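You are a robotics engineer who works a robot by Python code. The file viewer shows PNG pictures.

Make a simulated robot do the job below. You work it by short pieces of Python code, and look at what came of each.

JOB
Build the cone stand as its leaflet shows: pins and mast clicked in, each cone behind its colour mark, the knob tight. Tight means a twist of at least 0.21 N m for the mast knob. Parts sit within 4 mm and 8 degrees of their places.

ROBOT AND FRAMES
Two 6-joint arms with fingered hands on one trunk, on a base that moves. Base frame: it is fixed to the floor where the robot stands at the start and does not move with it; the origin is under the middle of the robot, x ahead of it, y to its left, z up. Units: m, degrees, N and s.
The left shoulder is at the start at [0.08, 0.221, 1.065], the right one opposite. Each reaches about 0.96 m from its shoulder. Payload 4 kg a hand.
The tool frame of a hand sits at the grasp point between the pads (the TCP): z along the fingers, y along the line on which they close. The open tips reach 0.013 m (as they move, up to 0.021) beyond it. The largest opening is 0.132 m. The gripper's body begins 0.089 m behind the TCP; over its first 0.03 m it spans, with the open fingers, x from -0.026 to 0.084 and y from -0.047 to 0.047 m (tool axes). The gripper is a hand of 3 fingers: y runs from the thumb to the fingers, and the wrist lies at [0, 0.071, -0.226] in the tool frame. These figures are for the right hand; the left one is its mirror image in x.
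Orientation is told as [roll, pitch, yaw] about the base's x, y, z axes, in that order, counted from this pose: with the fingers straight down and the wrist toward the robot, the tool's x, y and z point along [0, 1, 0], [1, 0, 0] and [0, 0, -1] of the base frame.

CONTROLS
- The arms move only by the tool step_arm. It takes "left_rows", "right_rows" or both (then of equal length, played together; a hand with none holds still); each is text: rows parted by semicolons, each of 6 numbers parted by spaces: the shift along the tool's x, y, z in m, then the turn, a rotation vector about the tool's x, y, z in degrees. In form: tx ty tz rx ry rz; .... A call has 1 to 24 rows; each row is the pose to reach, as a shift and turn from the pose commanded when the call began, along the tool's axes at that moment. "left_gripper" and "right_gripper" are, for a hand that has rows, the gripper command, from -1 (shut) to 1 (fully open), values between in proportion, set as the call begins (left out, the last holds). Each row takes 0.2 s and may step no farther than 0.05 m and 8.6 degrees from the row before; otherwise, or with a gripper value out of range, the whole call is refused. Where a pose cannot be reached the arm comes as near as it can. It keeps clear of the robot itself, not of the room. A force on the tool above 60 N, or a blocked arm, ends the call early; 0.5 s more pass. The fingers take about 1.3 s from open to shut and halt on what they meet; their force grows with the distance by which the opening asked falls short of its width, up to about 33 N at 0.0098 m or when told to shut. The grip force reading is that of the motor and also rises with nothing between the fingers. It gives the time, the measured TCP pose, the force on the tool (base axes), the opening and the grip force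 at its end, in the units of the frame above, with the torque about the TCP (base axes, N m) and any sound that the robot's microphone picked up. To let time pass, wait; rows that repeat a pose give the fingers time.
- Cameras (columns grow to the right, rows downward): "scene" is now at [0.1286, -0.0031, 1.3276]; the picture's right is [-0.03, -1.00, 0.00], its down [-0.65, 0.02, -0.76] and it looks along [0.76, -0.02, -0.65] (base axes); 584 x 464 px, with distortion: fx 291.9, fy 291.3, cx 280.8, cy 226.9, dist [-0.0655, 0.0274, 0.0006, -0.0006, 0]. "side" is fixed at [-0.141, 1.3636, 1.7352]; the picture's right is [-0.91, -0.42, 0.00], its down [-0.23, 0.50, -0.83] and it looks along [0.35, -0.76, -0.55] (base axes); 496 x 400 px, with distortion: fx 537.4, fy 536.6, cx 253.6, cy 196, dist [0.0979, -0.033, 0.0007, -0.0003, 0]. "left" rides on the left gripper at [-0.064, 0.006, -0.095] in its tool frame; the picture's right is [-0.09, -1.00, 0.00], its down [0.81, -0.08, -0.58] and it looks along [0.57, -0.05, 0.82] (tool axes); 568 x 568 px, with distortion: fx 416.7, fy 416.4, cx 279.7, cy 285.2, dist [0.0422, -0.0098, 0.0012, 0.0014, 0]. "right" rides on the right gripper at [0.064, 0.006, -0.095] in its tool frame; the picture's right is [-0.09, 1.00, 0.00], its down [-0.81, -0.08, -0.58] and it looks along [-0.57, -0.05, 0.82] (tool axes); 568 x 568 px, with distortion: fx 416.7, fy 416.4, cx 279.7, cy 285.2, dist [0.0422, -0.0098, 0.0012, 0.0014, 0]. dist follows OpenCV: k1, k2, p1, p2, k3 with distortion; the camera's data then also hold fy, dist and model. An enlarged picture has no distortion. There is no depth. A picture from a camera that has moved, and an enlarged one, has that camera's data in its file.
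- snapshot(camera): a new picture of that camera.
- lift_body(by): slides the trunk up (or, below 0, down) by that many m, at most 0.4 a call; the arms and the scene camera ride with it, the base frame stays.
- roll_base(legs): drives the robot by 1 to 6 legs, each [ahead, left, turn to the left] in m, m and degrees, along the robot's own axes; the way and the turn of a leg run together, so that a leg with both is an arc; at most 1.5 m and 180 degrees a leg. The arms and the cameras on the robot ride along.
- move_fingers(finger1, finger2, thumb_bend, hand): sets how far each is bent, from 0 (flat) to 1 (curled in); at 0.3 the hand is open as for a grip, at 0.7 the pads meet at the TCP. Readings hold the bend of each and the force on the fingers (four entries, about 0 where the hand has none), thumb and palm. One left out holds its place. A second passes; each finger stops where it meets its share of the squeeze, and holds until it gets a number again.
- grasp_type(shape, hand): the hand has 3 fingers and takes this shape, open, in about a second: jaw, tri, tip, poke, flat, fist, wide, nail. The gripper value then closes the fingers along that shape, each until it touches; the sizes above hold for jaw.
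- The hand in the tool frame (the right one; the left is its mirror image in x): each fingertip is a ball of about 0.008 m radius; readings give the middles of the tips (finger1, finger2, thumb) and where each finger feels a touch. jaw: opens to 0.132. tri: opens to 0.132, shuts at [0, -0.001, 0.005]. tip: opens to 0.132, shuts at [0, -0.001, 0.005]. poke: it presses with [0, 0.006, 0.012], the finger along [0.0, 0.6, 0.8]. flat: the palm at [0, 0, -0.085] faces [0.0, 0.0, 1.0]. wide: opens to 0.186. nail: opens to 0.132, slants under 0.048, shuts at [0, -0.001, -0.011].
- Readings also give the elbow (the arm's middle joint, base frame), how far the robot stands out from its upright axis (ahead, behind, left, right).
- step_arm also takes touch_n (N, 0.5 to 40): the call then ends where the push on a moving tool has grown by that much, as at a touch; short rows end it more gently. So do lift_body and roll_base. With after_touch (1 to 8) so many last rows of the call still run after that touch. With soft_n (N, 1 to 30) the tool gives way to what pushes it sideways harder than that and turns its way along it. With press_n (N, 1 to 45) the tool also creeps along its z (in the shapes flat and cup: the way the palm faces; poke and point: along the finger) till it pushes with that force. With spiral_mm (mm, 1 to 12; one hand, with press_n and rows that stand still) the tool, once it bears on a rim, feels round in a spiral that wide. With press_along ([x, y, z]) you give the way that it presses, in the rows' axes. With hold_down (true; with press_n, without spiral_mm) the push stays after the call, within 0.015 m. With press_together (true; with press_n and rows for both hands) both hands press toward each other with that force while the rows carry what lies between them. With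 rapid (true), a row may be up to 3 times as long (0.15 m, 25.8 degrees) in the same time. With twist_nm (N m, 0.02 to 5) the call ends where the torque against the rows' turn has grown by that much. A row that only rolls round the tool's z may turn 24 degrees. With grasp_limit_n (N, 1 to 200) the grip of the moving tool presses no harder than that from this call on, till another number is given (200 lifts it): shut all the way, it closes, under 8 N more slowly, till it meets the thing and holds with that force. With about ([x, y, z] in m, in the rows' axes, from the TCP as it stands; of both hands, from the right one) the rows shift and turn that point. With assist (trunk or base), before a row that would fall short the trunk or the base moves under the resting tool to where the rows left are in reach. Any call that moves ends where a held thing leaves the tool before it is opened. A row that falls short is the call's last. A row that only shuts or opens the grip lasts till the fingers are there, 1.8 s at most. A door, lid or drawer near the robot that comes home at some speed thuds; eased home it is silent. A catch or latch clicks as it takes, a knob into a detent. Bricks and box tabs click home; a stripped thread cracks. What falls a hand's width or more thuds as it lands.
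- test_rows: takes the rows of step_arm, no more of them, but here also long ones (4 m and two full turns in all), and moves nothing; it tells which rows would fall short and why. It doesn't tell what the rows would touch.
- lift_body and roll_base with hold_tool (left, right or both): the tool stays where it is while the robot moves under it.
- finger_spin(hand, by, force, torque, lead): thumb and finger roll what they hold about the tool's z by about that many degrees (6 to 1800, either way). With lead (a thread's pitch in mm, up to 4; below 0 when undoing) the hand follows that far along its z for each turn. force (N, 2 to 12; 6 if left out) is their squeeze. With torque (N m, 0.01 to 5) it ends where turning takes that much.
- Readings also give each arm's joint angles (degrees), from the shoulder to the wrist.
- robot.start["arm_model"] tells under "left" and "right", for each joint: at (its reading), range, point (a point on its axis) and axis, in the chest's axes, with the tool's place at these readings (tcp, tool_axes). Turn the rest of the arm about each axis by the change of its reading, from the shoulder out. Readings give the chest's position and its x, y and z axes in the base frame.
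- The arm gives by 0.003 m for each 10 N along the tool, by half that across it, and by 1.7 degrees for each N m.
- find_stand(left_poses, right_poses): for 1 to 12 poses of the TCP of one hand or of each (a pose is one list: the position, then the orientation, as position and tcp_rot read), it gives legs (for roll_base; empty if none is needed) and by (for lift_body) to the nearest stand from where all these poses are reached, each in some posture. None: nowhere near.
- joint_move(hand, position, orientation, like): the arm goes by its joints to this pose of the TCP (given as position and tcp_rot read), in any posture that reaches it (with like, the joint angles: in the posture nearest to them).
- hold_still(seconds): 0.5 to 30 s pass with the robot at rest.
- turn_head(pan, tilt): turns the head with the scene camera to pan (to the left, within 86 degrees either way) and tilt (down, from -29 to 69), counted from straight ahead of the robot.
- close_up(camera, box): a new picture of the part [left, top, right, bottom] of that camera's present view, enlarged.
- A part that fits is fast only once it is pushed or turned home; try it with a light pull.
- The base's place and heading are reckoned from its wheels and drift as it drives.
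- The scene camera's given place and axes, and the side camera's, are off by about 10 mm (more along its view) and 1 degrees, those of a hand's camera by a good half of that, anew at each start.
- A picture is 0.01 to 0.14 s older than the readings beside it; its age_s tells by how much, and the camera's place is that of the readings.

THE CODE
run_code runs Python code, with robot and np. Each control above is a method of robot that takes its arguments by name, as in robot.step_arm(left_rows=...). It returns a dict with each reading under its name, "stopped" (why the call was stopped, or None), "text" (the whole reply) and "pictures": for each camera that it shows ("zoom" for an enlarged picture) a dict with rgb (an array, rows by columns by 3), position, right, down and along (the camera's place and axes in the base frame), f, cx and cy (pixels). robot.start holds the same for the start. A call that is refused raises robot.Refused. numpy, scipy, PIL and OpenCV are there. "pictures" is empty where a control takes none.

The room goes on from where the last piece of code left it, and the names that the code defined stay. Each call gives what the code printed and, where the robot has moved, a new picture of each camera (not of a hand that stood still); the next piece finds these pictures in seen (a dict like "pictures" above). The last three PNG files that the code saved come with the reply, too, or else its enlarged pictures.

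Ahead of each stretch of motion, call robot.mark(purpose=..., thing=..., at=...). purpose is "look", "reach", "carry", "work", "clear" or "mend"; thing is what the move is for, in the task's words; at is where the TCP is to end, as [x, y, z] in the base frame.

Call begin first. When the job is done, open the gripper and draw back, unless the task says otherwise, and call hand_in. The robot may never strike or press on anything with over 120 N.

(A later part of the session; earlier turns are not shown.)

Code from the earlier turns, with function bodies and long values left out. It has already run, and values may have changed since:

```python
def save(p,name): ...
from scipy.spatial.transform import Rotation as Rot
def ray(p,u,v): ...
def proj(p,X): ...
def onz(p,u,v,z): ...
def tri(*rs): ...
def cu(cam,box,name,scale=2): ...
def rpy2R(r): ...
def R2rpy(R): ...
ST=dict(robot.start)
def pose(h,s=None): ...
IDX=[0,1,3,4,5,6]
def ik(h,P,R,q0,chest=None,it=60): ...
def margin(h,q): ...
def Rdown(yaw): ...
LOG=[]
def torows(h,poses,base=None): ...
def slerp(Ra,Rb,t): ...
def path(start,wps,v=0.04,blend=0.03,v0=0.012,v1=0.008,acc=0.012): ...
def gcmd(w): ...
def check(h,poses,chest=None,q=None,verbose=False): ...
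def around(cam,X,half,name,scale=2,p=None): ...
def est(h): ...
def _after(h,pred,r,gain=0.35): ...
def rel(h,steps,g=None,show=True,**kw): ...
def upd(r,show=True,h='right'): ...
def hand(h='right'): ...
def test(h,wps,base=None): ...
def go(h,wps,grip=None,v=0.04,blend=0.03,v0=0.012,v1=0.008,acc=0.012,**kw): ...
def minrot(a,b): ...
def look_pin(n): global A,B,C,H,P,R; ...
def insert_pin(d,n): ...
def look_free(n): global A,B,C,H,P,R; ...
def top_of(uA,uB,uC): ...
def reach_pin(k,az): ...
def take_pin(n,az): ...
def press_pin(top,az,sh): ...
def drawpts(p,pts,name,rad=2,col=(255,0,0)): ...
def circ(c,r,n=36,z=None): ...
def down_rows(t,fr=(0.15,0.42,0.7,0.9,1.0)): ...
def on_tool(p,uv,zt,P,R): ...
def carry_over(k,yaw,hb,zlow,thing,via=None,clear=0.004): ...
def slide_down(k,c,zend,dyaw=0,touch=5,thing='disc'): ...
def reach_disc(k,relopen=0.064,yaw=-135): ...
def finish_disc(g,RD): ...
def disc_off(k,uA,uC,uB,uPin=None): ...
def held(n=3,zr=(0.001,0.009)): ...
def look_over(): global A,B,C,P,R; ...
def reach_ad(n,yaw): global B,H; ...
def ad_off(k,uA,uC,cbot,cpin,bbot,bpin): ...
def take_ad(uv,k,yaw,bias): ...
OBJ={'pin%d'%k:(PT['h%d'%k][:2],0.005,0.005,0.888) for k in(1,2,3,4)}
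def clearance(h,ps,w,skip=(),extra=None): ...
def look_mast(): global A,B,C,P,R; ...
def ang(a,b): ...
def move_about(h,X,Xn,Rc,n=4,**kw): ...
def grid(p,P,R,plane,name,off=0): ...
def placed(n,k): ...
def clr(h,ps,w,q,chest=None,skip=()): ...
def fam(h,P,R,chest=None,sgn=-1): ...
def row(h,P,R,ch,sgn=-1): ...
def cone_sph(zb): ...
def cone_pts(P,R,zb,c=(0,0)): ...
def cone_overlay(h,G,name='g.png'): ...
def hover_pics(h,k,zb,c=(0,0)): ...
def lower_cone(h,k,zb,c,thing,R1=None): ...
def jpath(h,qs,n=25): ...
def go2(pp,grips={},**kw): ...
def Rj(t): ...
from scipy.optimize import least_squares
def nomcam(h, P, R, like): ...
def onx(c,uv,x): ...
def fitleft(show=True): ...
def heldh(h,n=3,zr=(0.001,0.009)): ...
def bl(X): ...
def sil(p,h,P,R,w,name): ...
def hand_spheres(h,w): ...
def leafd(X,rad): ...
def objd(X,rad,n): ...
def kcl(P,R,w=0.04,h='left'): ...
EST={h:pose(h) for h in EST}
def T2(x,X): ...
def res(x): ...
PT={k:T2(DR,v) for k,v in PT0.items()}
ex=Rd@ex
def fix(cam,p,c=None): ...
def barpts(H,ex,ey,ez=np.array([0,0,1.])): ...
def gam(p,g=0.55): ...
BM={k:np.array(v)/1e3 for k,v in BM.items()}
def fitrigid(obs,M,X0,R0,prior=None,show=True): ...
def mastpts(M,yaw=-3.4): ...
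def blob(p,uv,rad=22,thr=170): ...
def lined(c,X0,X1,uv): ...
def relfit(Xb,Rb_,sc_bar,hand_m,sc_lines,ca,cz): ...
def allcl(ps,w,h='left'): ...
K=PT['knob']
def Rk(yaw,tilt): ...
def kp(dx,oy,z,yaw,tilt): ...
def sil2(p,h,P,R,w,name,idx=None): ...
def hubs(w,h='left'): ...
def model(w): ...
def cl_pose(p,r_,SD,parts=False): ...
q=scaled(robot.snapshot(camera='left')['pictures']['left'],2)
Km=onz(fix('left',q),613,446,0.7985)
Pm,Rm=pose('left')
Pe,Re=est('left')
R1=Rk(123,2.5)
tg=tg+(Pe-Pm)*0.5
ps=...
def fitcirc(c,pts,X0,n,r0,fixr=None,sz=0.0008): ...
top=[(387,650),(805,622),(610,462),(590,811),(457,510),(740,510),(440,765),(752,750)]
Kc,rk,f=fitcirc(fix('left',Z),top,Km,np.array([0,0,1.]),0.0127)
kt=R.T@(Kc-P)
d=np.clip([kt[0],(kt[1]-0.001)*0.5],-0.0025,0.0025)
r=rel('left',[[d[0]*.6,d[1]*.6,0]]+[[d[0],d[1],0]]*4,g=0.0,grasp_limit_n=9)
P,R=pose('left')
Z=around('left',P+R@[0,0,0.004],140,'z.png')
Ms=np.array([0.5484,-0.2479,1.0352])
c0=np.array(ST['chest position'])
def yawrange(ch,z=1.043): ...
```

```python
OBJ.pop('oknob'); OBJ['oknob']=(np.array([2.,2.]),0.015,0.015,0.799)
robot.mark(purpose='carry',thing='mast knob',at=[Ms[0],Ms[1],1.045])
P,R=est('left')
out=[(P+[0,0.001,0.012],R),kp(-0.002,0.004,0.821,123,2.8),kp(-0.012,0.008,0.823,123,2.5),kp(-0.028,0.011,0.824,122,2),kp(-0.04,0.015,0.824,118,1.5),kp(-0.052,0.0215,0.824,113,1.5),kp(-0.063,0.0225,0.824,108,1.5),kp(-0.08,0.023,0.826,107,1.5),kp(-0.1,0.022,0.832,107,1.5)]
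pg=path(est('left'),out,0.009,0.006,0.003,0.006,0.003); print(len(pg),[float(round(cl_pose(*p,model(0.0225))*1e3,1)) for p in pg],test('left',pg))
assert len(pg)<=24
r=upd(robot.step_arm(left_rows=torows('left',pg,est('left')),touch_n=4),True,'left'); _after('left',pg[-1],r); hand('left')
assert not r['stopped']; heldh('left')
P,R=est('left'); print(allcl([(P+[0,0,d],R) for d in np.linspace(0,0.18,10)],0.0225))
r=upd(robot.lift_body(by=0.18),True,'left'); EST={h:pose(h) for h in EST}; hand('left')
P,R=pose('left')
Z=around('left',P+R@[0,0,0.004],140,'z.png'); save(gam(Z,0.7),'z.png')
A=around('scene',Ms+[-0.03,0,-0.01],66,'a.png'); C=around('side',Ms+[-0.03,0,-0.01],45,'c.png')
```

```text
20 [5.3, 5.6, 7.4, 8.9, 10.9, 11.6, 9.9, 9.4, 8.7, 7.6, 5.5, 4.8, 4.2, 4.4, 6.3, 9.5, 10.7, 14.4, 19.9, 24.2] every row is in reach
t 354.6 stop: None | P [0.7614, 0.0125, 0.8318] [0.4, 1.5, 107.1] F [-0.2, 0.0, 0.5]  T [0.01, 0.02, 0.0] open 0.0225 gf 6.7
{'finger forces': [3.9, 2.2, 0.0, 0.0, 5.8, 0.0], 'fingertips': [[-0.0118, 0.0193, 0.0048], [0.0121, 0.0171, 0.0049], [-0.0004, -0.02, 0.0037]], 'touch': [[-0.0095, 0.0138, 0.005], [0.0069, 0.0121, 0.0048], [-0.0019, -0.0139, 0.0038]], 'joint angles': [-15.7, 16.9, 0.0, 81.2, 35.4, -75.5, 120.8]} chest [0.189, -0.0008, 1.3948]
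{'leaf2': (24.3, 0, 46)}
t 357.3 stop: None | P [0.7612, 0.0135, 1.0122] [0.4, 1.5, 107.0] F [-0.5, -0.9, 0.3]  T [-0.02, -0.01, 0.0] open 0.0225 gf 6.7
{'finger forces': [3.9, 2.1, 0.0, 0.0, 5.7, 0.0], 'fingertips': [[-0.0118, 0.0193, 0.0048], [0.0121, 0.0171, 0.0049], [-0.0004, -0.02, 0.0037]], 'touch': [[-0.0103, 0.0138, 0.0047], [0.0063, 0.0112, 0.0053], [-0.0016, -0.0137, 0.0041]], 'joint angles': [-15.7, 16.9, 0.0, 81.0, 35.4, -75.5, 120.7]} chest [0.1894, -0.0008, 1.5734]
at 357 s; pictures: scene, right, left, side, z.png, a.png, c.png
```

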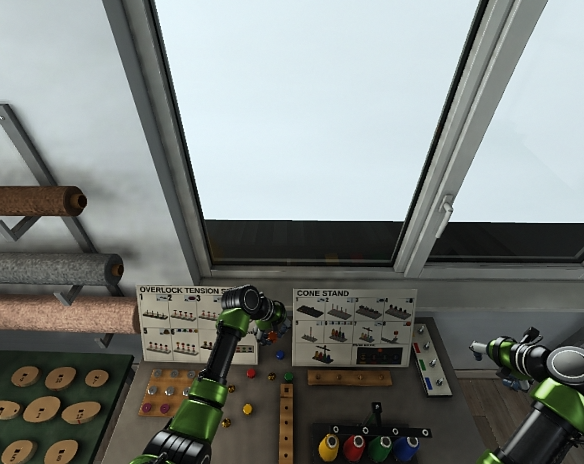

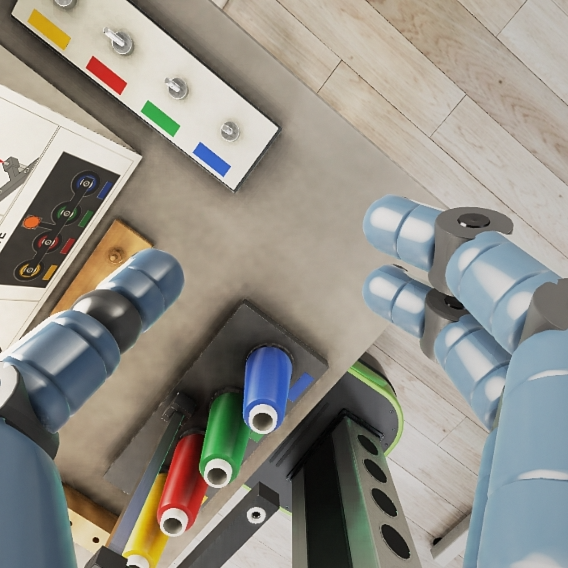

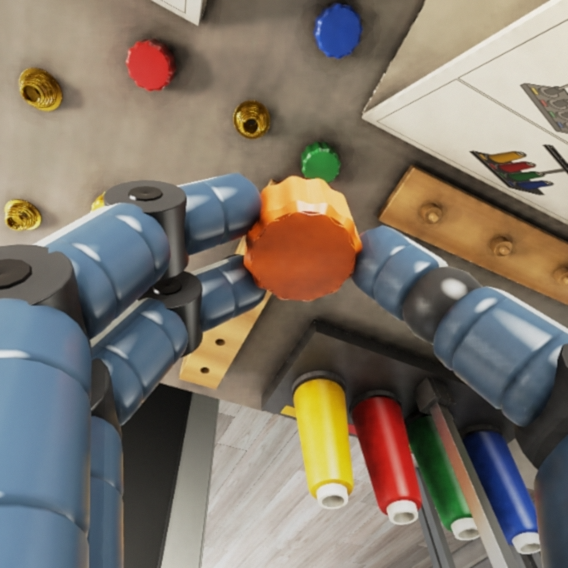

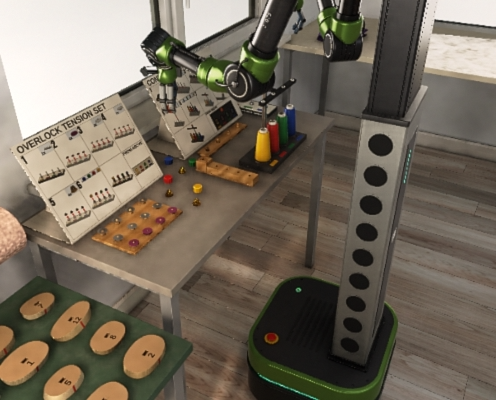

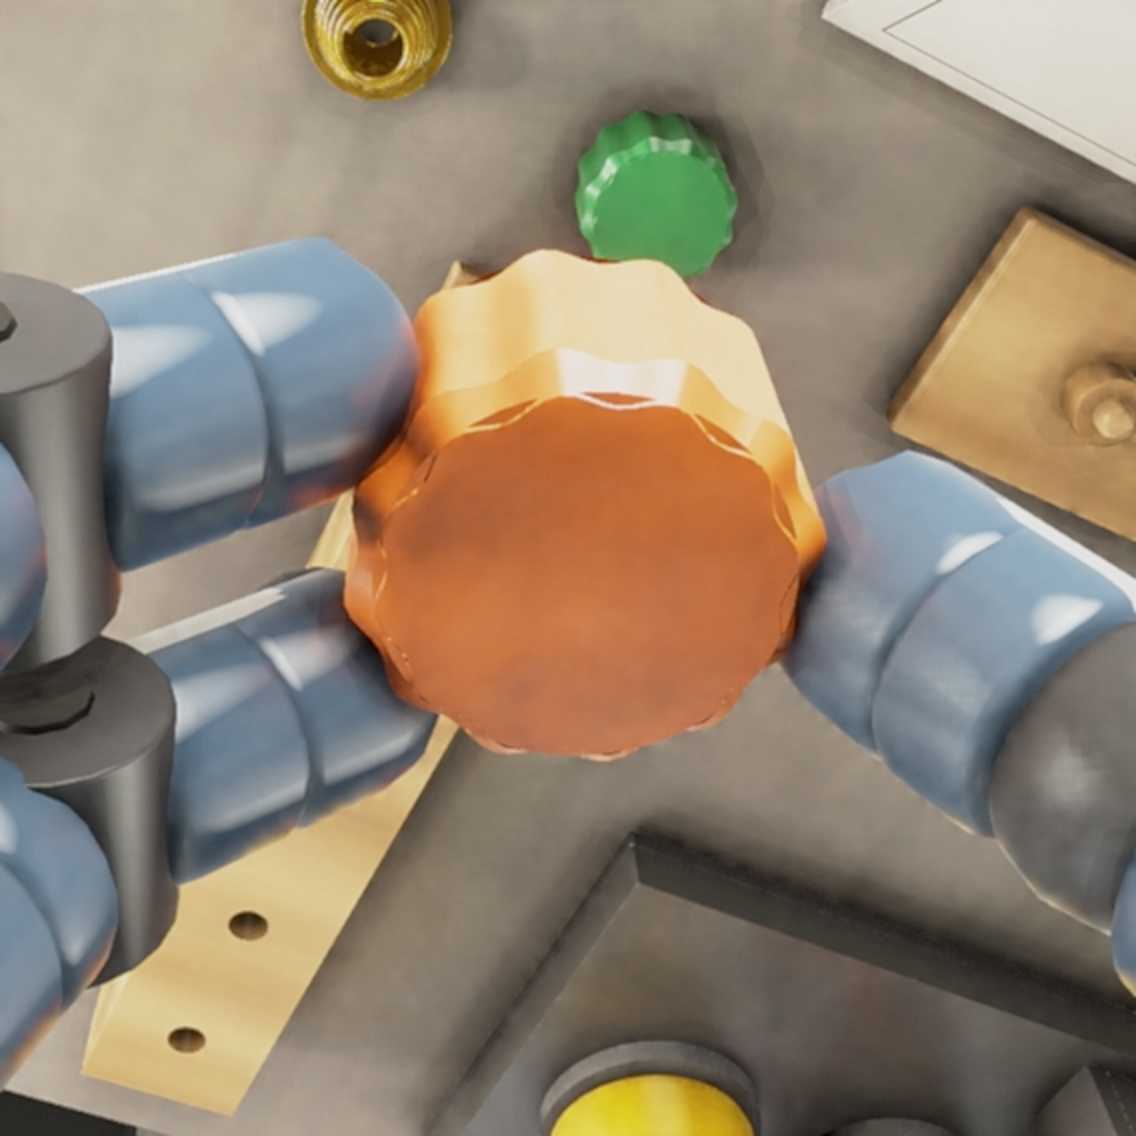

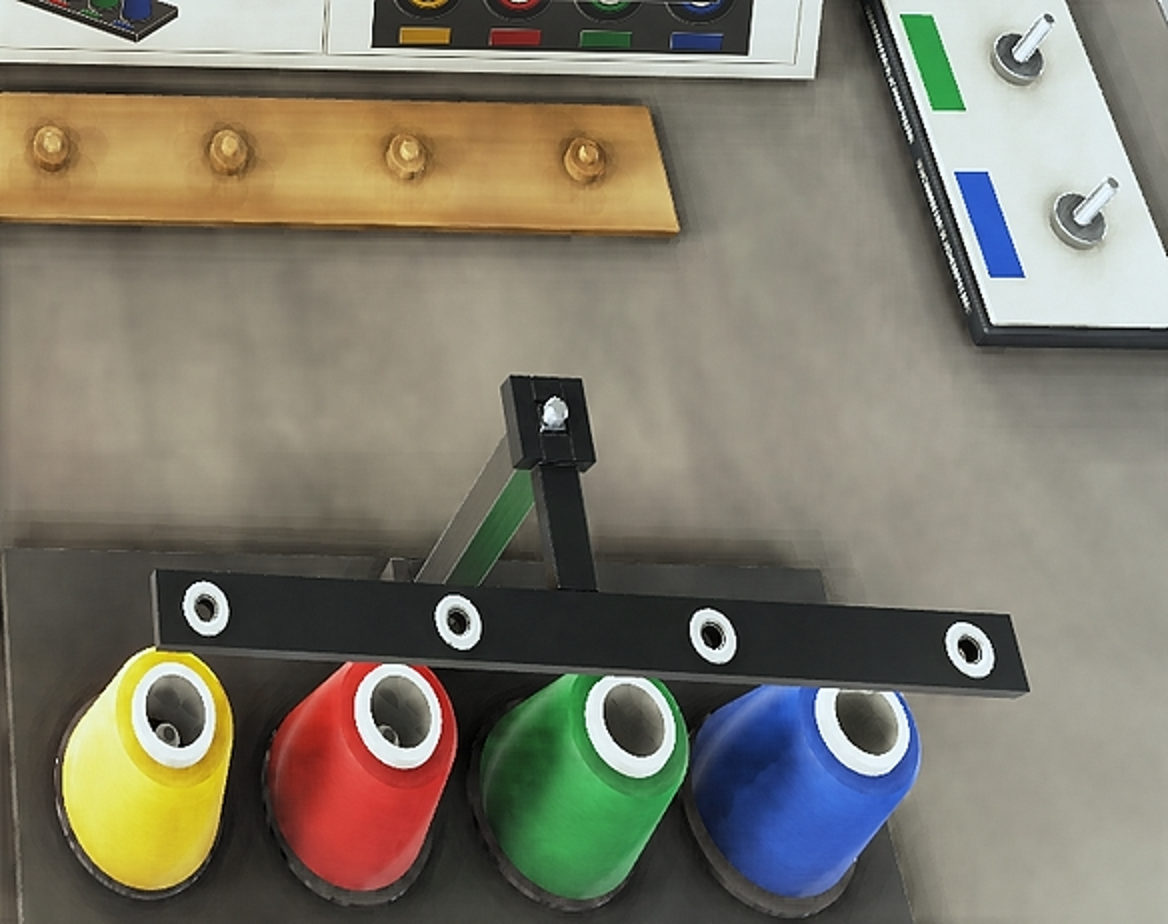

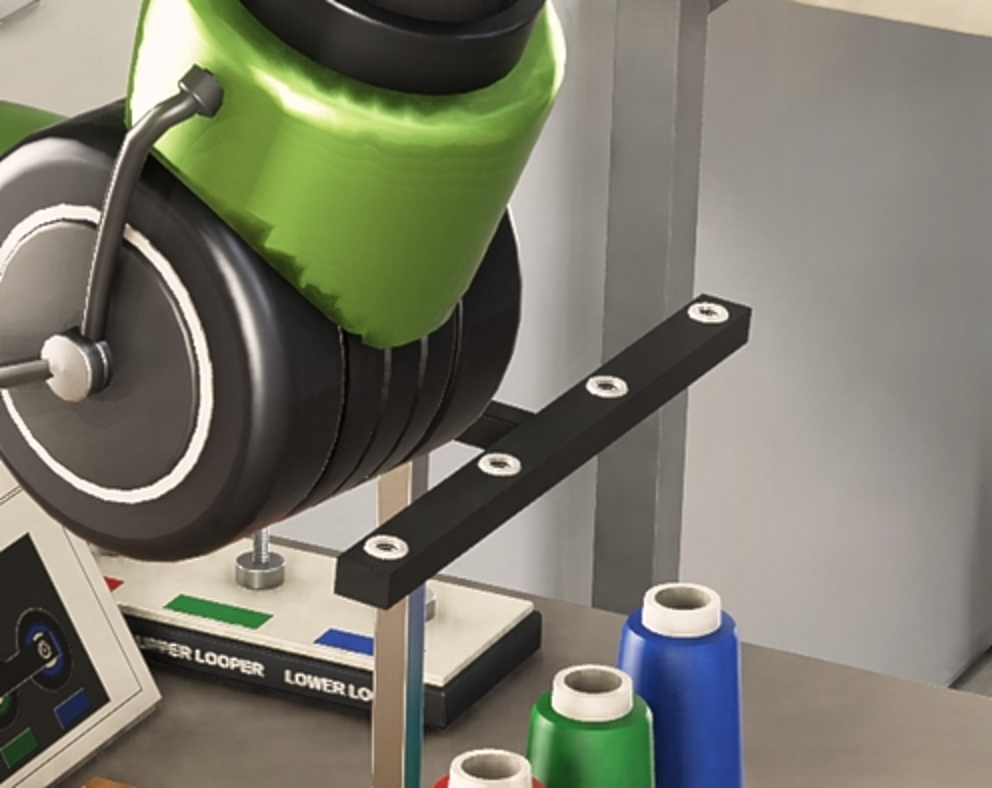

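```python
ca,cc=fix('scene',A),fix('side',C)
E=[]
for a,b in (((206,608),(386,546)),((458,622),(499,464)),((713,636),(606,386)),((970,649),(708,313))):
    X,e=tri(ray(ca,*a),ray(cc,*b)); E.append(X); print(X,e)
E=np.array(E); d=E[0]-E[3]; print('bar yaw',np.degrees(np.arctan2(d[1],d[0]))-90,'roll',np.degrees(np.arcsin(d[2]/np.linalg.norm(d))),'mid',E.mean(0),'pins mid',(PT['h2']+PT['h3'])/2)
print('stud',onz(ca,557,406,1.0345),'block top',onz(ca,552,419,1.026))
cz=fix('left',Z)
topK=[(378,585),(796,572),(590,394),(590,757),(455,440),(735,447),(430,712),(742,700)]
Rpick=rpy2R([1.3,1.9,122.9]); ak=Rpick.T@[0,0,1.]; n=R@ak
Kc,rk,f=fitcirc(cz,topK,P+R@[0,0,-0.002],n,0.01315,fixr=0.0001,sz=0.002); kt=R.T@(Kc-P); print(kt,rk,f,ak)
crest=[Kc+n*z+0.015*(np.cos(a)*np.cross(n,ex)+np.sin(a)*np.cross(n,np.cross(n,ex))) for z in(-0.002,-0.016) for a in np.linspace(0,6.28,50)]
drawpts(gam(cz,0.8),crest+[P+R@np.array(t) for t in ST['left_touch']],'z.png',col=(255,0,255))
```

```text
[ 0.5051 -0.1353  1.0206] [0.2, 0.2]
[ 0.4992 -0.2069  1.0204] [0.2, 0.2]
[ 0.4933 -0.2787  1.0203] [0.2, 0.2]
[ 0.4874 -0.3508  1.0199] [0.0, 0.0]
bar yaw -4.694645522640457 roll 0.1828621861199474 mid [ 0.4963 -0.2429  1.0203] pins mid [ 0.4968 -0.2441  0.8012]
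stud [ 0.5482 -0.2469  1.0345] block top [ 0.5472 -0.247   1.026 ]
[-0.0013 -0.0005 -0.0011] 0.013098832115523805 [-3.6 -2.5  2.9 -1.2  1.3 -2.1  1.7  3.  -0.5 -0.5] [ 0.0227 -0.0332 -0.9992]
at 357 s; pictures: z.png
```

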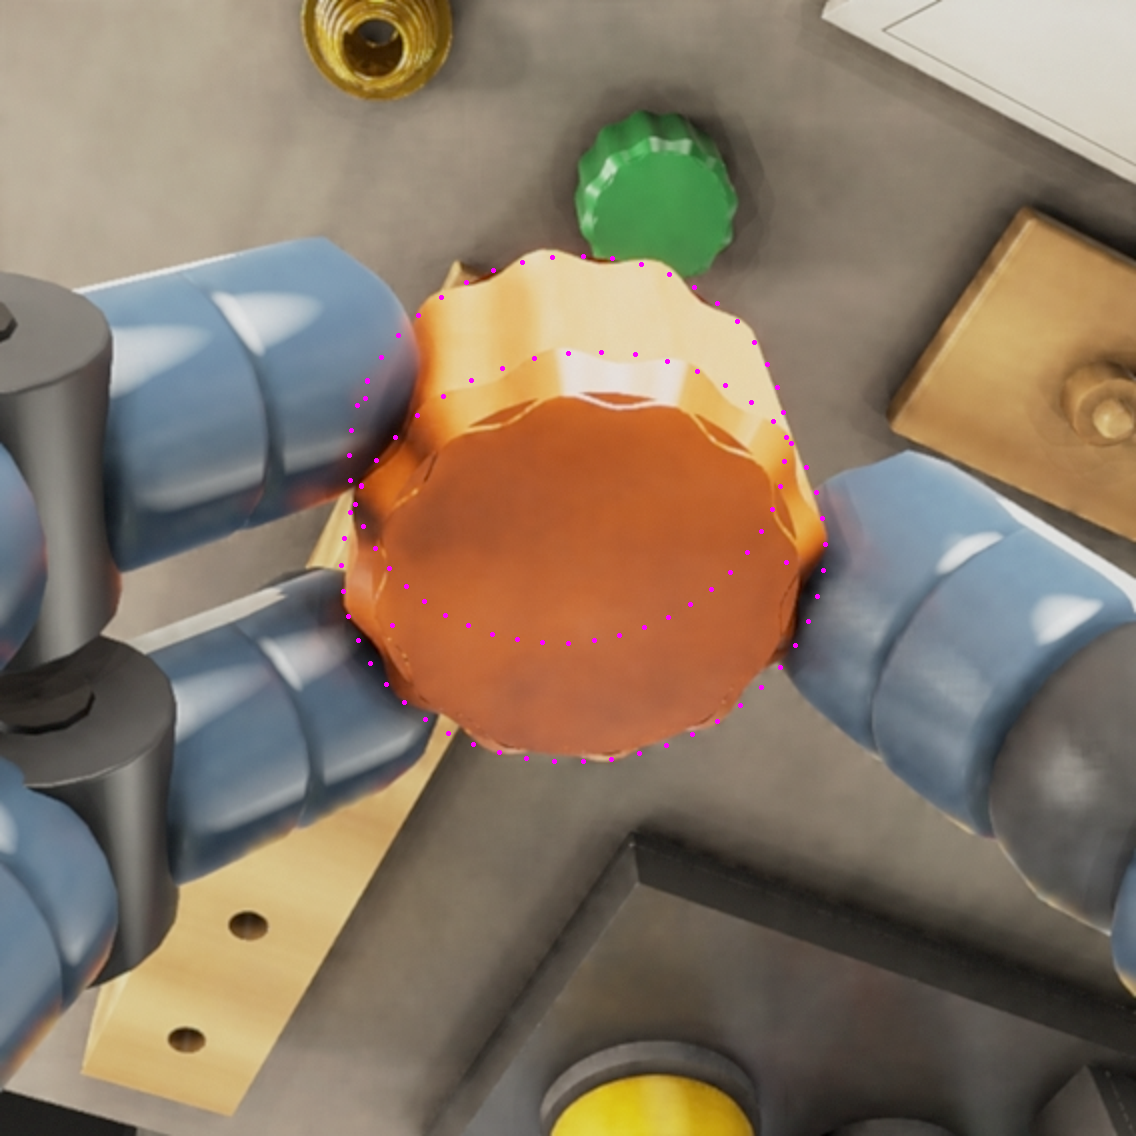

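```python
kb=kt-ak*0.0167
Rn=Rdown(104); Rt=minrot(Rn@ak,np.array([0,0,1.]))@Rn
Pt=np.array([0.5483,-0.2474,1.039])-Rt@kb; print(Pt,R2rpy(Rt))
P,R=est('left')
wps=[(np.array([0.66,-0.11,1.068]),slerp(R,Rt,0.5)),(Pt+[0.003,0.004,0.016],Rt),(Pt,Rt)]
kw=dict(v=0.042,blend=[0.08,0.012],v0=0.01,acc=0.011,v1=0.004)
ps=path(est('left'),wps,**kw); print(len(ps),check('left',ps),allcl(ps,0.0225))
robot.mark(purpose='carry',thing='mast knob',at=(Pt-[0,0,0.006]).tolist())
r=go('left',wps,**kw); hand('left'); heldh('left')
def knobpts(P,R):
    n=R@ak; c=P+R@kt; a=np.cross(n,ex); a/=np.linalg.norm(a); b=np.cross(n,a)
    return [c+n*z+rr*(np.cos(t)*a+np.sin(t)*b) for z,rr in((0,0.0131),(-0.0162,0.015)) for t in np.linspace(0,6.28,30)]
RBm=Rot.from_euler('z',-4.7,degrees=True).as_matrix()@Rot.from_euler('y',-4.6,degrees=True).as_matrix(); Xbm=np.array([0.5478,-0.2474,1.0262])
def knob_pics():
    global Z,A,C,P,R
    P,R=pose('left'); pts=knobpts(P,R)+[Xbm+RBm@v for v in BM.values()]
    Z=around('left',P+R@[0,0,0.018],150,'z.png'); drawpts(gam(fix('left',Z),0.7),pts,'z.png',col=(255,0,255))
    A=around('scene',Ms,17,'a.png'); drawpts(gam(fix('scene',A),0.7),pts,'a.png',col=(255,0,255))
    C=around('side',Ms,16,'c.png'); drawpts(gam(fix('side',C),0.7),pts,'c.png',col=(255,0,255))
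knob_pics()
```

```text
[ 0.5469 -0.2472  1.0547] [  1.3      1.9    104.0216]
12 {'n': 12, 'margin': 13, 'err': np.float64(0.0), 'jump': 5, 'q': array([-56.,  15.,   0.,  91.,  16., -67., 159.])} {'mast': (11.1, 11, 0)}
t 360.1 stop: None | P [0.5462, -0.2474, 1.0554] [1.1, 1.9, 104.1] F [0.7, -0.4, 0.3]  T [0.02, 0.0, 0.0] open 0.0228 gf 8.8
{'finger forces': [5.2, 3.3, 0.0, 0.1, 8.4, 0.1], 'fingertips': [[-0.0118, 0.0193, 0.0048], [0.0118, 0.0172, 0.0049], [0.0002, -0.02, 0.003]], 'touch': [[-0.0091, 0.0141, 0.005], [0.0074, 0.012, 0.0045], [-0.0021, -0.0132, 0.0024]], 'joint angles': [-55.9, 14.5, 0.0, 91.5, 15.3, -66.8, 159.5]} chest [0.1877, -0.0023, 1.5751]
at 360 s; pictures: scene, left, side, z.png, a.png, c.png
```

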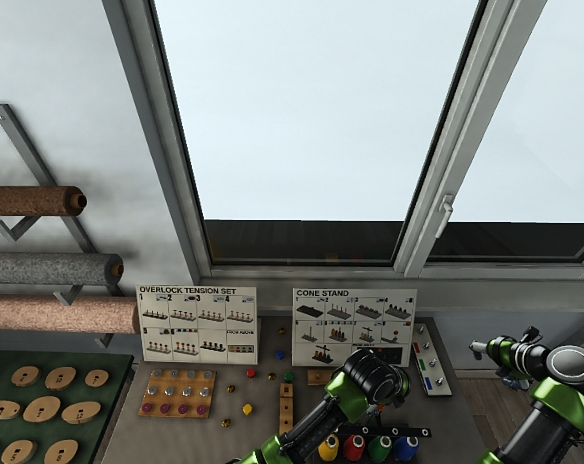

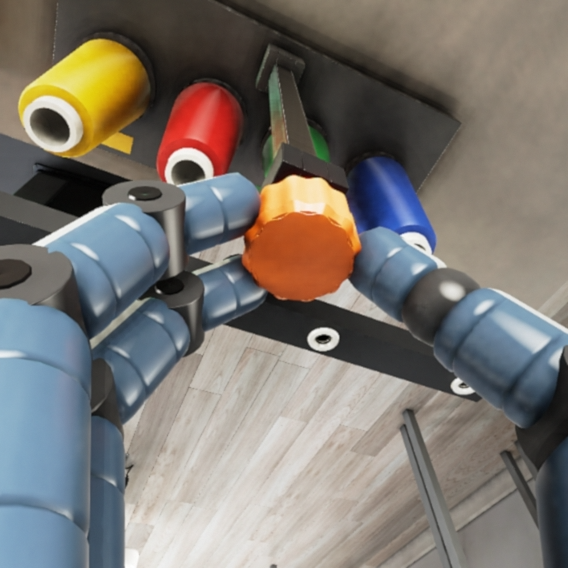

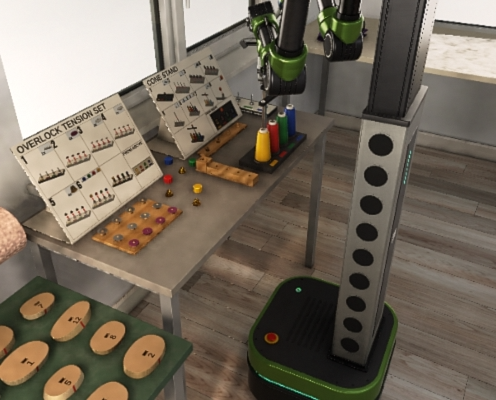

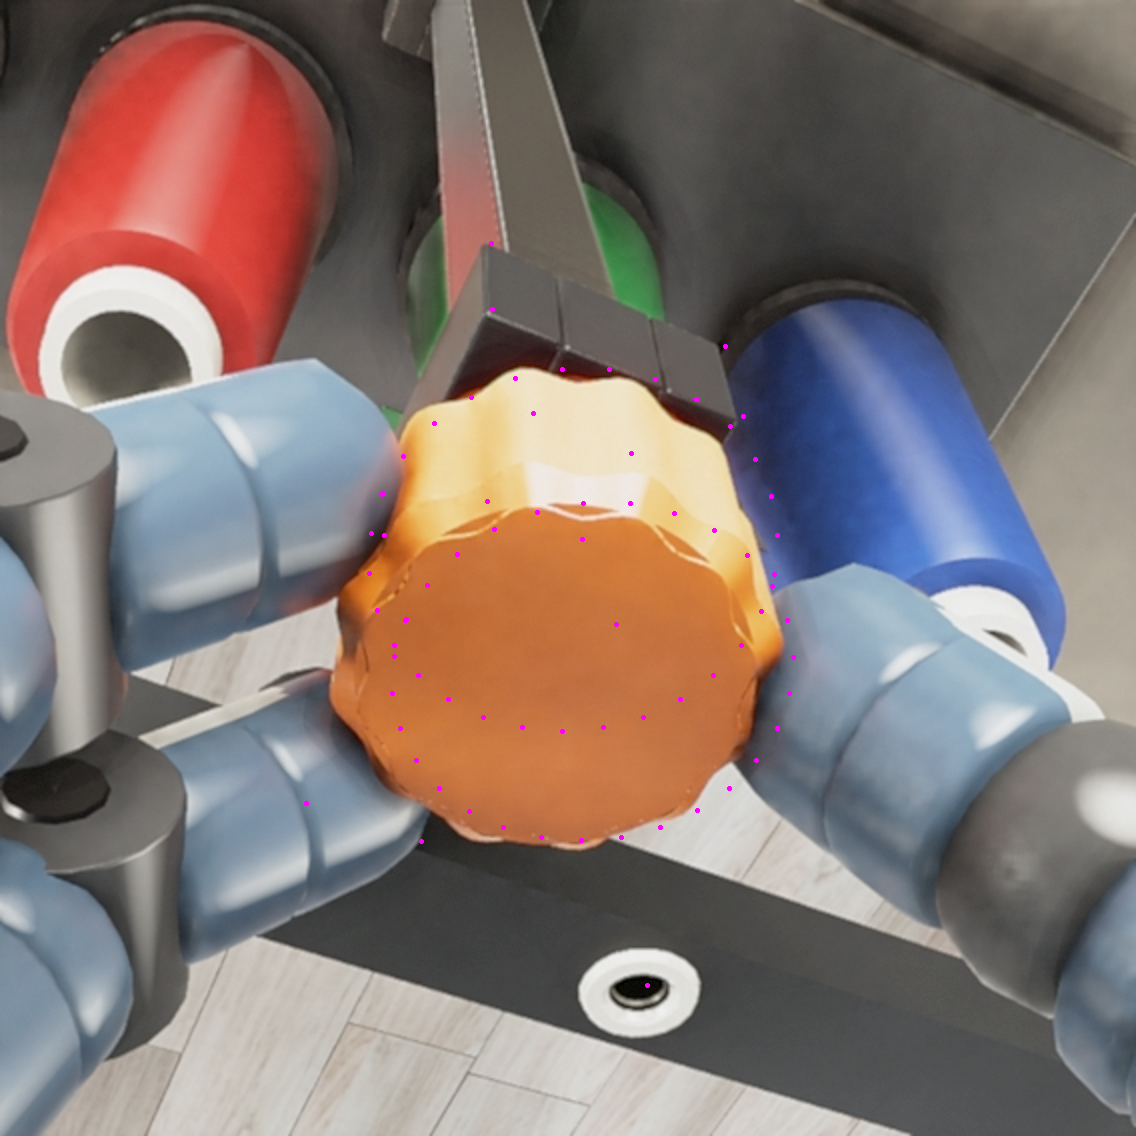

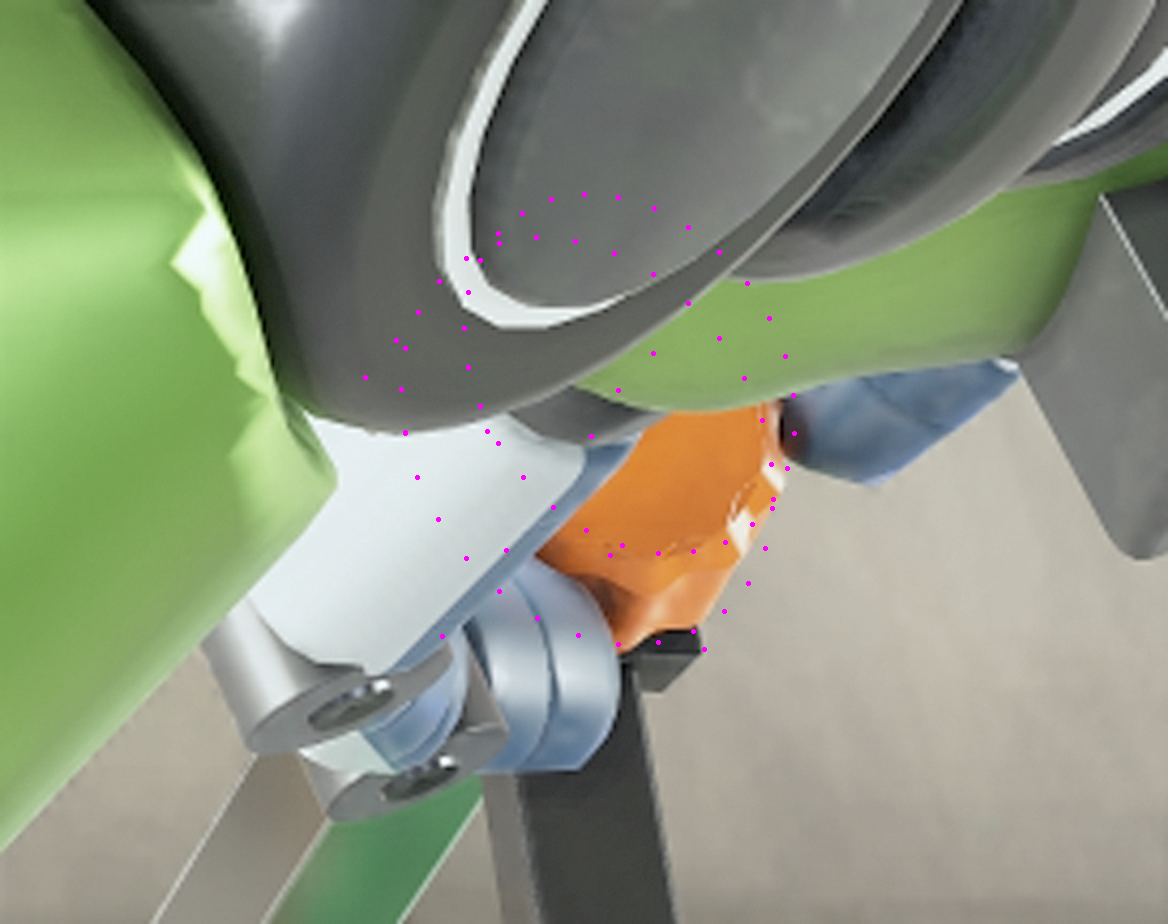

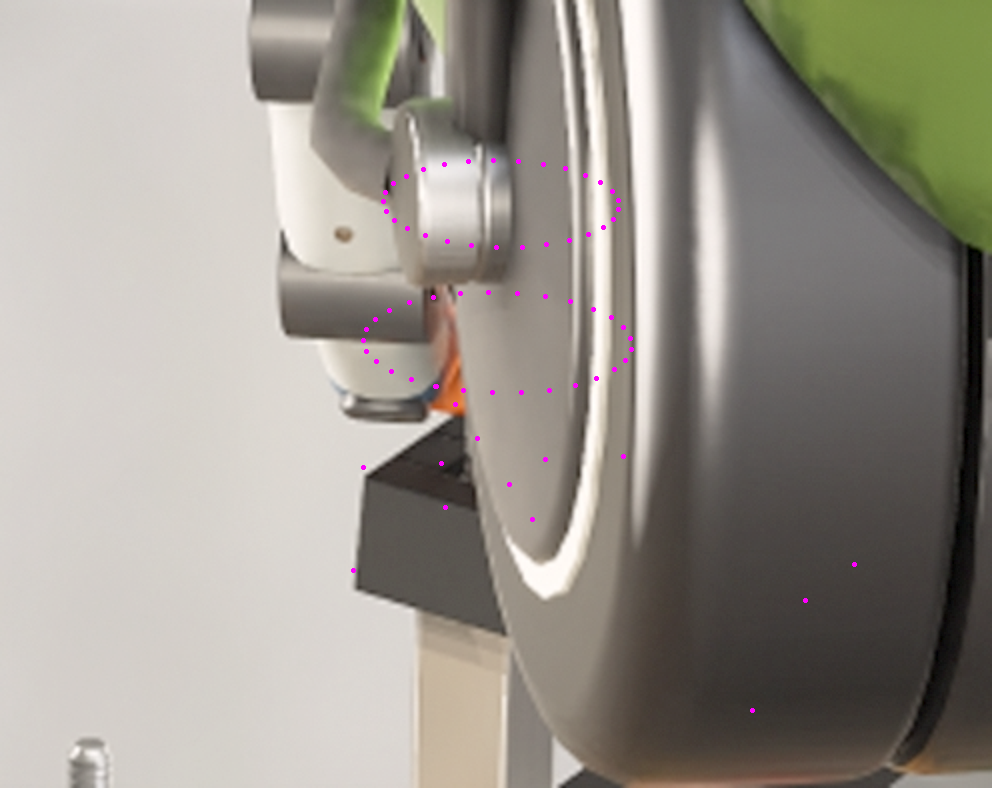

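```python
def circ_res(c,uv,X,n,rr):
    a=np.cross(n,[1,0,0]); a/=np.linalg.norm(a); b=np.cross(n,a); t=np.linspace(0,2*np.pi,721)
    U=proj(c,X+rr*(np.cos(t)[:,None]*a+np.sin(t)[:,None]*b)); dd=np.linalg.norm(U-uv,axis=1); i=min(dd.argmin(),719)
    tg=U[i+1]-U[i]; tg/=np.linalg.norm(tg); return tg[0]*(uv[1]-U[i,1])-tg[1]*(uv[0]-U[i,0])
BM['frb']=np.array([-10.8,-10.8,-12.5])/1e3
def joint(obs,K0,n,RBm):
    cams=[fix('left',Z),fix('scene',A),fix('side',C)]
    def res(x):
        Xb=Xbm+x[:3]; Kc=K0+x[3:6]; o=[]
        nn=n+np.r_[x[12:14],0]; nn/=np.linalg.norm(nn)
        for i,(bo,ko) in enumerate(obs):
            c=cams[i] if i==0 else dict(cams[i],position=cams[i]['position']+x[3+3*i:6+3*i])
            for k,uv in bo.items(): o+=list((proj(c,Xb+RBm@BM[k])[0]-uv)/3)
            for (dz,rr),uvs in ko.items(): o+=[circ_res(c,np.array(uv),Kc+nn*dz,nn,rr)/4 for uv in uvs]
        return np.r_[o,x[:6]/0.004,x[6:12]/0.002,x[12:14]/0.02]
    s=least_squares(res,np.zeros(14),x_scale=[.001]*12+[.01]*2,diff_step=None); x=s.x
    Cv=np.linalg.inv(s.jac.T@s.jac); G=np.c_[np.eye(3),-np.eye(3),np.zeros((3,8))]
    print(np.round(s.fun,1),'\nsd rel',np.round(np.sqrt(np.diag(G@Cv@G.T))*1e3,2),'tilt',np.degrees(x[12:14]))
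    nn=n+np.r_[x[12:14],0]; nn/=np.linalg.norm(nn)
    return Xbm+x[:3],K0+x[3:6],nn
obs=[(dict(bl=(487,310),blb=(487,245),brb=(722,347),br=(735,423),e3=(640,992)),{(0,0.0131):[(360,690),(755,672),(560,505),(560,843),(432,548),(700,557),(405,795),(705,790)],(-0.0165,0.015):[(525,368),(630,380),(420,410),(720,445)],(-0.002,0.015):[(331,690),(782,650),(530,463),(645,473)]}),
     (dict(fr=(702,651),frb=(660,692)),{(0,0.0131):[(610,553),(660,558),(720,538),(765,490),(778,420)],(-0.0165,0.015):[(700,625),(620,652)]}),
     (dict(bl=(366,476),blb=(356,589)),{(-0.0165,0.015):[(465,414)]})]
Xb,Kc,nk=joint(obs,P+R@kt,R@ak,RBm); Kb=Kc-nk*0.0167
print('block top',Xb,'knob bottom',Kb,'diff',Xb-Kb, 'knob in tool',R.T@(Kc-P))
```

```text
[-0.8  0.7 -0.8  0.3 -1.1  0.6  0.5 -1.   0.7 -1.1 -0.9 -1.4  0.1 -0.6 -0.2 -1.5  0.6  0.5  0.4  0.4  0.   0.6 -0.1 -0.8  0.3  0.2 -0.2  0.6  1.9 -1.6 -0.9
 -0.8 -0.4  1.   1.   0.5 -0.1 -0.1  1.8  0.  -1.5  0.6 -0.1  0.1  0.1 -0.1  0.6  0.2  0.1 -0.  -0.2  0.3 -0.3  0.8 -0.3  0.6] 
sd rel [0.13 0.16 0.3 ] tilt [-0.2922  0.6658]
block top [ 0.5475 -0.2469  1.0266] knob bottom [ 0.5472 -0.2455  1.0405] diff [ 0.0003 -0.0014 -0.0139] knob in tool [-0.0013  0.0018 -0.0018]
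at 360 s; pictures: none, as the robot has not moved
```

```python
Pe,Re=est('left'); P0k=P.copy(); d=np.array([0.0008,-0.0014,0])
ps=[(Pe+d*0.8-[0,0,0.001],Re)]+[(Pe+d-[0,0,z],Re) for z in(0.0025,0.004,0.005,0.006,0.007,0.008,0.009,0.010,0.011,0.012,0.013,0.014)]
r=upd(robot.step_arm(left_rows=torows('left',ps,(Pe,Re)),touch_n=2.5),True,'left'); _after('left',ps[-1],r); hand('left')
kt=R.T@(Kc-P); Xbm=Xb.copy()
knob_pics(); print('went down',P0k[2]-P[2])
```

```text
t 362.8 stop: stopped in row 11 (left hand): the force on the tool changed by as much as was asked; the commanded pose now lies on the row's line, as far along as the tool got | P [0.547, -0.2493, 1.0463] [1.1, 1.8, 104.1] F [-1.6, 0.3, 0.7]  T [0.04, 0.02, -0.01] open 0.0223 gf 8.6
    {'stopped in row 11 (left hand)': "the force on the tool changed by as much as was asked; the commanded pose now lies on the row's line, as far along as the tool got"}
{'finger forces': [5.8, 3.4, 0.0, 0.0, 7.9, 0.1], 'fingertips': [[-0.0125, 0.0191, 0.0054], [0.0118, 0.0172, 0.0049], [-0.0002, -0.0195, 0.0039]], 'touch': [[-0.0101, 0.0136, 0.0058], [0.0074, 0.0111, 0.005], [-0.002, -0.0147, 0.0032]], 'joint angles': [-55.9, 14.7, 0.0, 89.8, 15.5, -65.4, 159.1]} chest [0.1875, -0.0024, 1.575]
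went down 0.009099999999999886
at 363 s; pictures: scene, left, side, z.png, a.png, c.png
```

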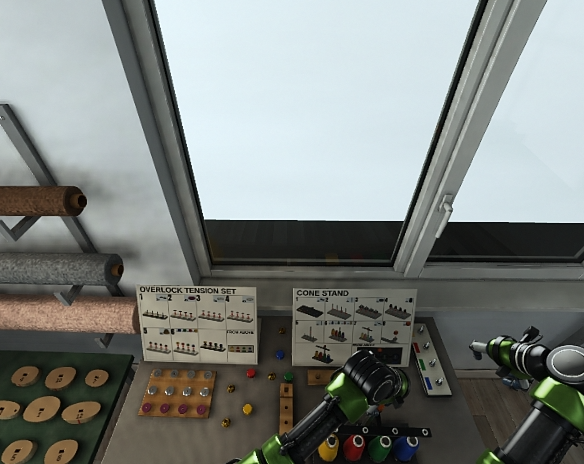

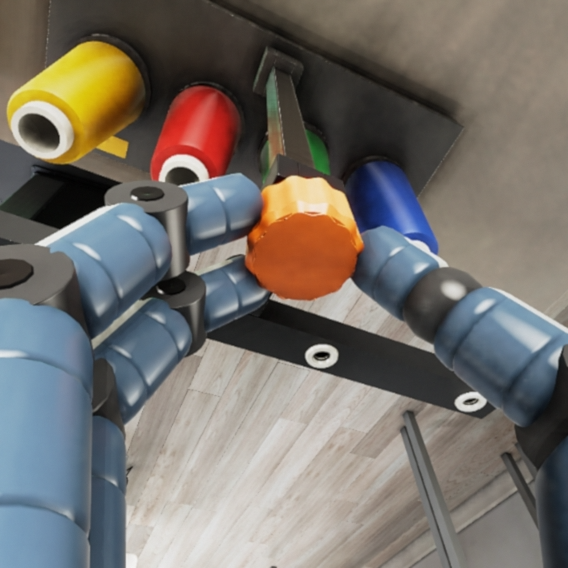

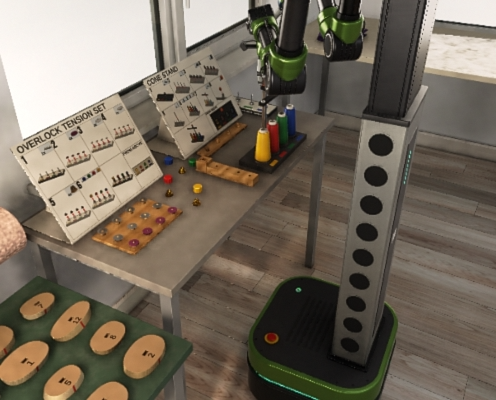

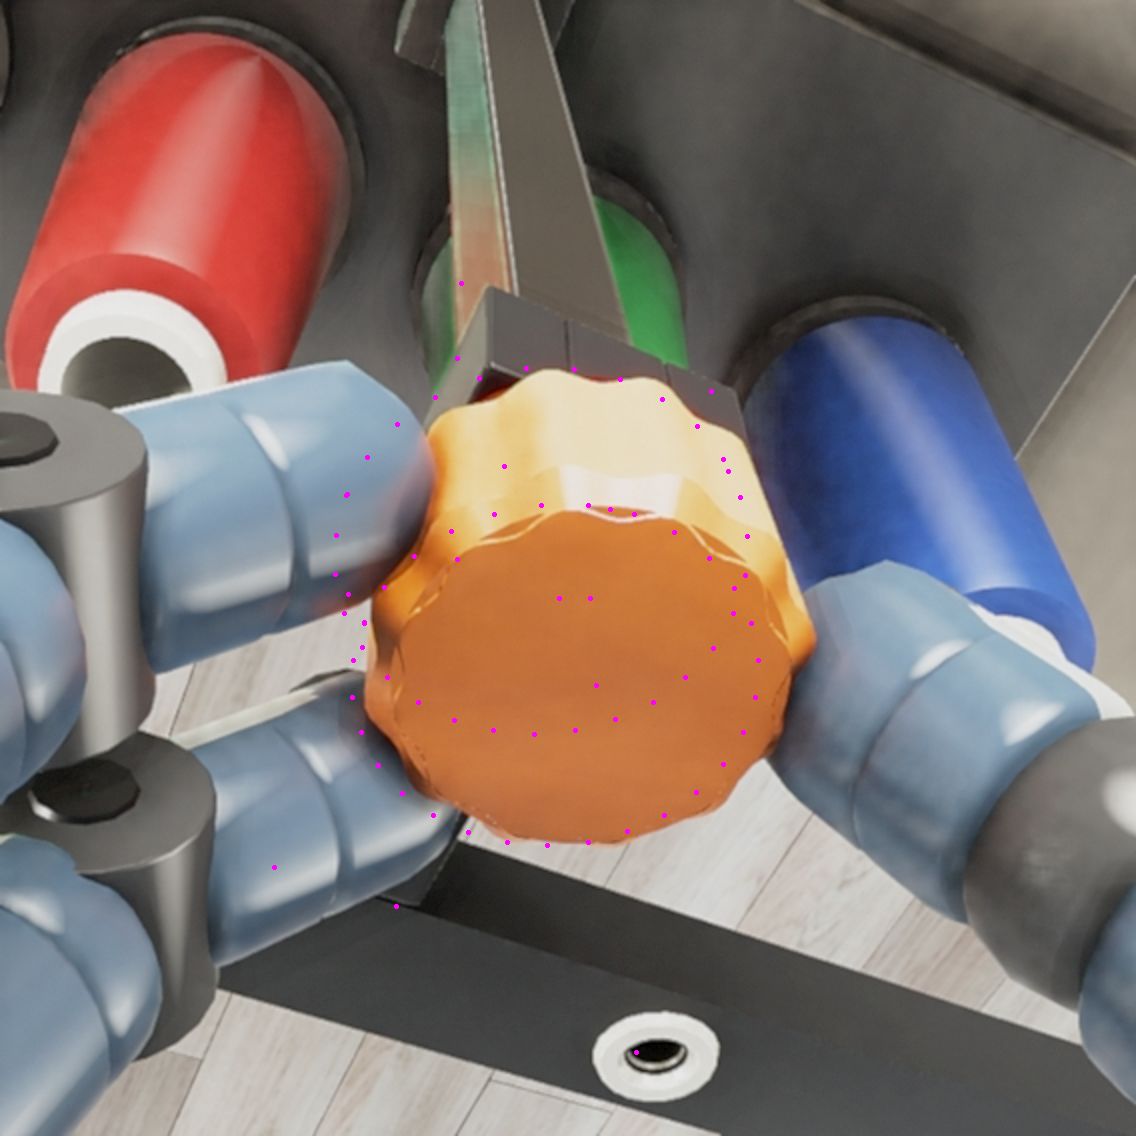

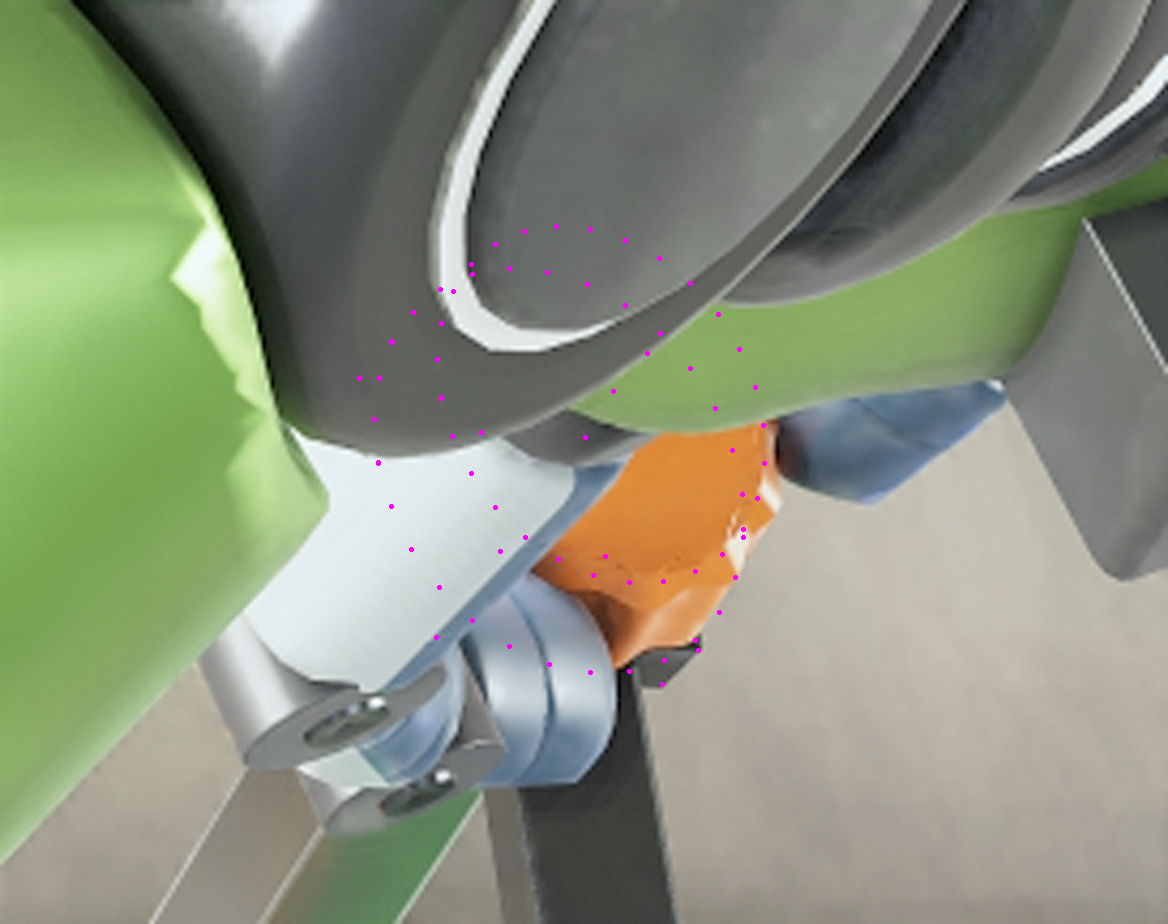

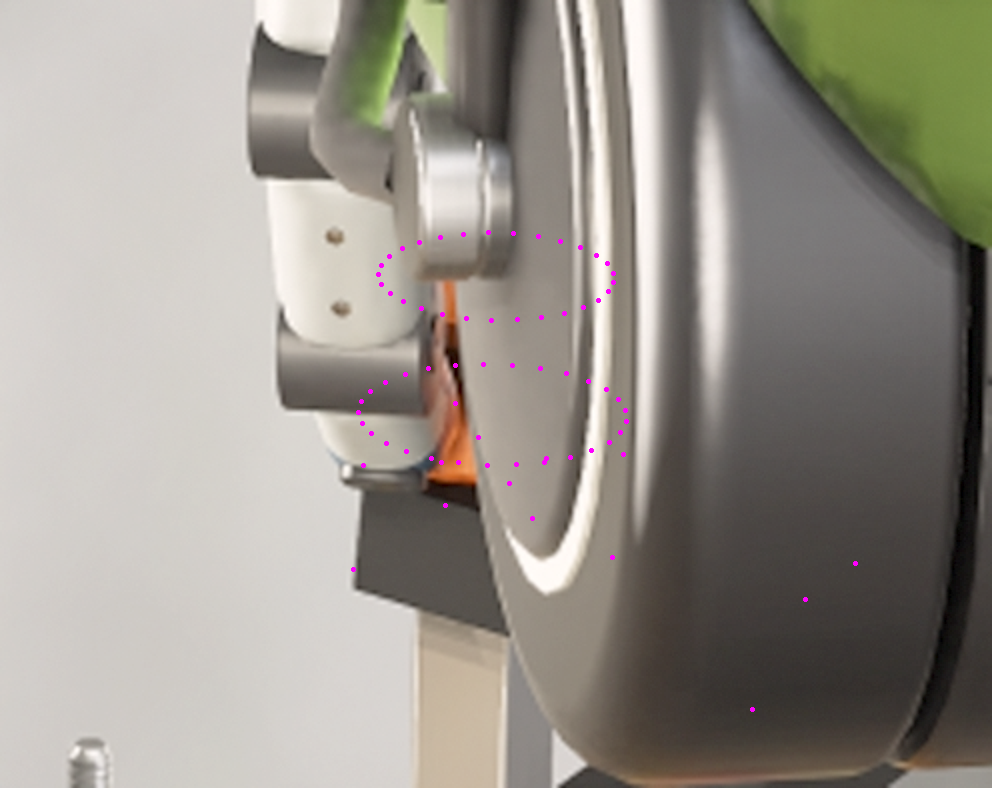

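```python
def turnrows(h,C,deg,n,dz=0,base=None):
    P,R=base or est(h); t=0.5-0.5*np.cos(np.pi*np.arange(1,n+1)/n); t=0.35*t+0.65*np.arange(1,n+1)/n
    out=[]
    for f in t:
        Q=Rot.from_euler('z',-deg*f,degrees=True).as_matrix(); out.append((C+Q@(P-C)+[0,0,dz*f],Q@R))
    return out
Pe,Re=est('left'); Ck=Pe+Re@[-0.0015,0.0008,0.005]
ps=turnrows('left',Ck,92,14); print(check('left',ps),test('left',ps))
robot.mark(purpose='work',thing='mast knob',at=[Ck[0],Ck[1],1.042])
z0=pose('left')[0][2]
r=upd(robot.step_arm(left_rows=torows('left',ps,(Pe,Re)),press_n=3,twist_nm=0.12),True,'left'); _after('left',None,r); hand('left')
print('sank',z0-pose('left')[0][2], {k:v for k,v in r.items() if 'allow' in k})
def kpics():
    global Z,A,C,P,R
    P,R=pose('left')
    Z=cu('left',[155,110,455,410],'z.png'); save(gam(Z,0.7),'z.png')
    A=around('scene',Ms,20,'a.png'); C=around('side',Ms,16,'c.png')
kpics()
```

```text
{'n': 14, 'margin': 4, 'err': np.float64(0.0), 'jump': 7, 'q': array([ -52.,   33.,    0.,   62.,   40., -111.,   74.])} every row is in reach
t 366.2 stop: None | P [0.5478, -0.2448, 1.0459] [1.2, 1.9, 12.2] F [-1.0, 3.7, 1.1]  T [0.01, -0.04, 0.02] open 0.0219 gf 9.0
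{'finger forces': [5.6, 5.2, 0.0, 0.1, 8.7, 0.0], 'fingertips': [[-0.0125, 0.0191, 0.0054], [0.0118, 0.0172, 0.0049], [-0.0002, -0.0195, 0.0039]], 'touch': [[-0.01, 0.0134, 0.0054], [0.0069, 0.0121, 0.0047], [-0.0029, -0.0143, 0.003]], 'joint angles': [-51.7, 32.4, 0.0, 62.6, 39.6, -111.7, 73.9]} chest [0.1878, -0.0019, 1.5751]
sank 0.00039999999999995595 {"left joints allow a turn about the tool's z of": [0.0, -100.0]}
at 366 s; pictures: scene, left, side, z.png, a.png, c.png
```

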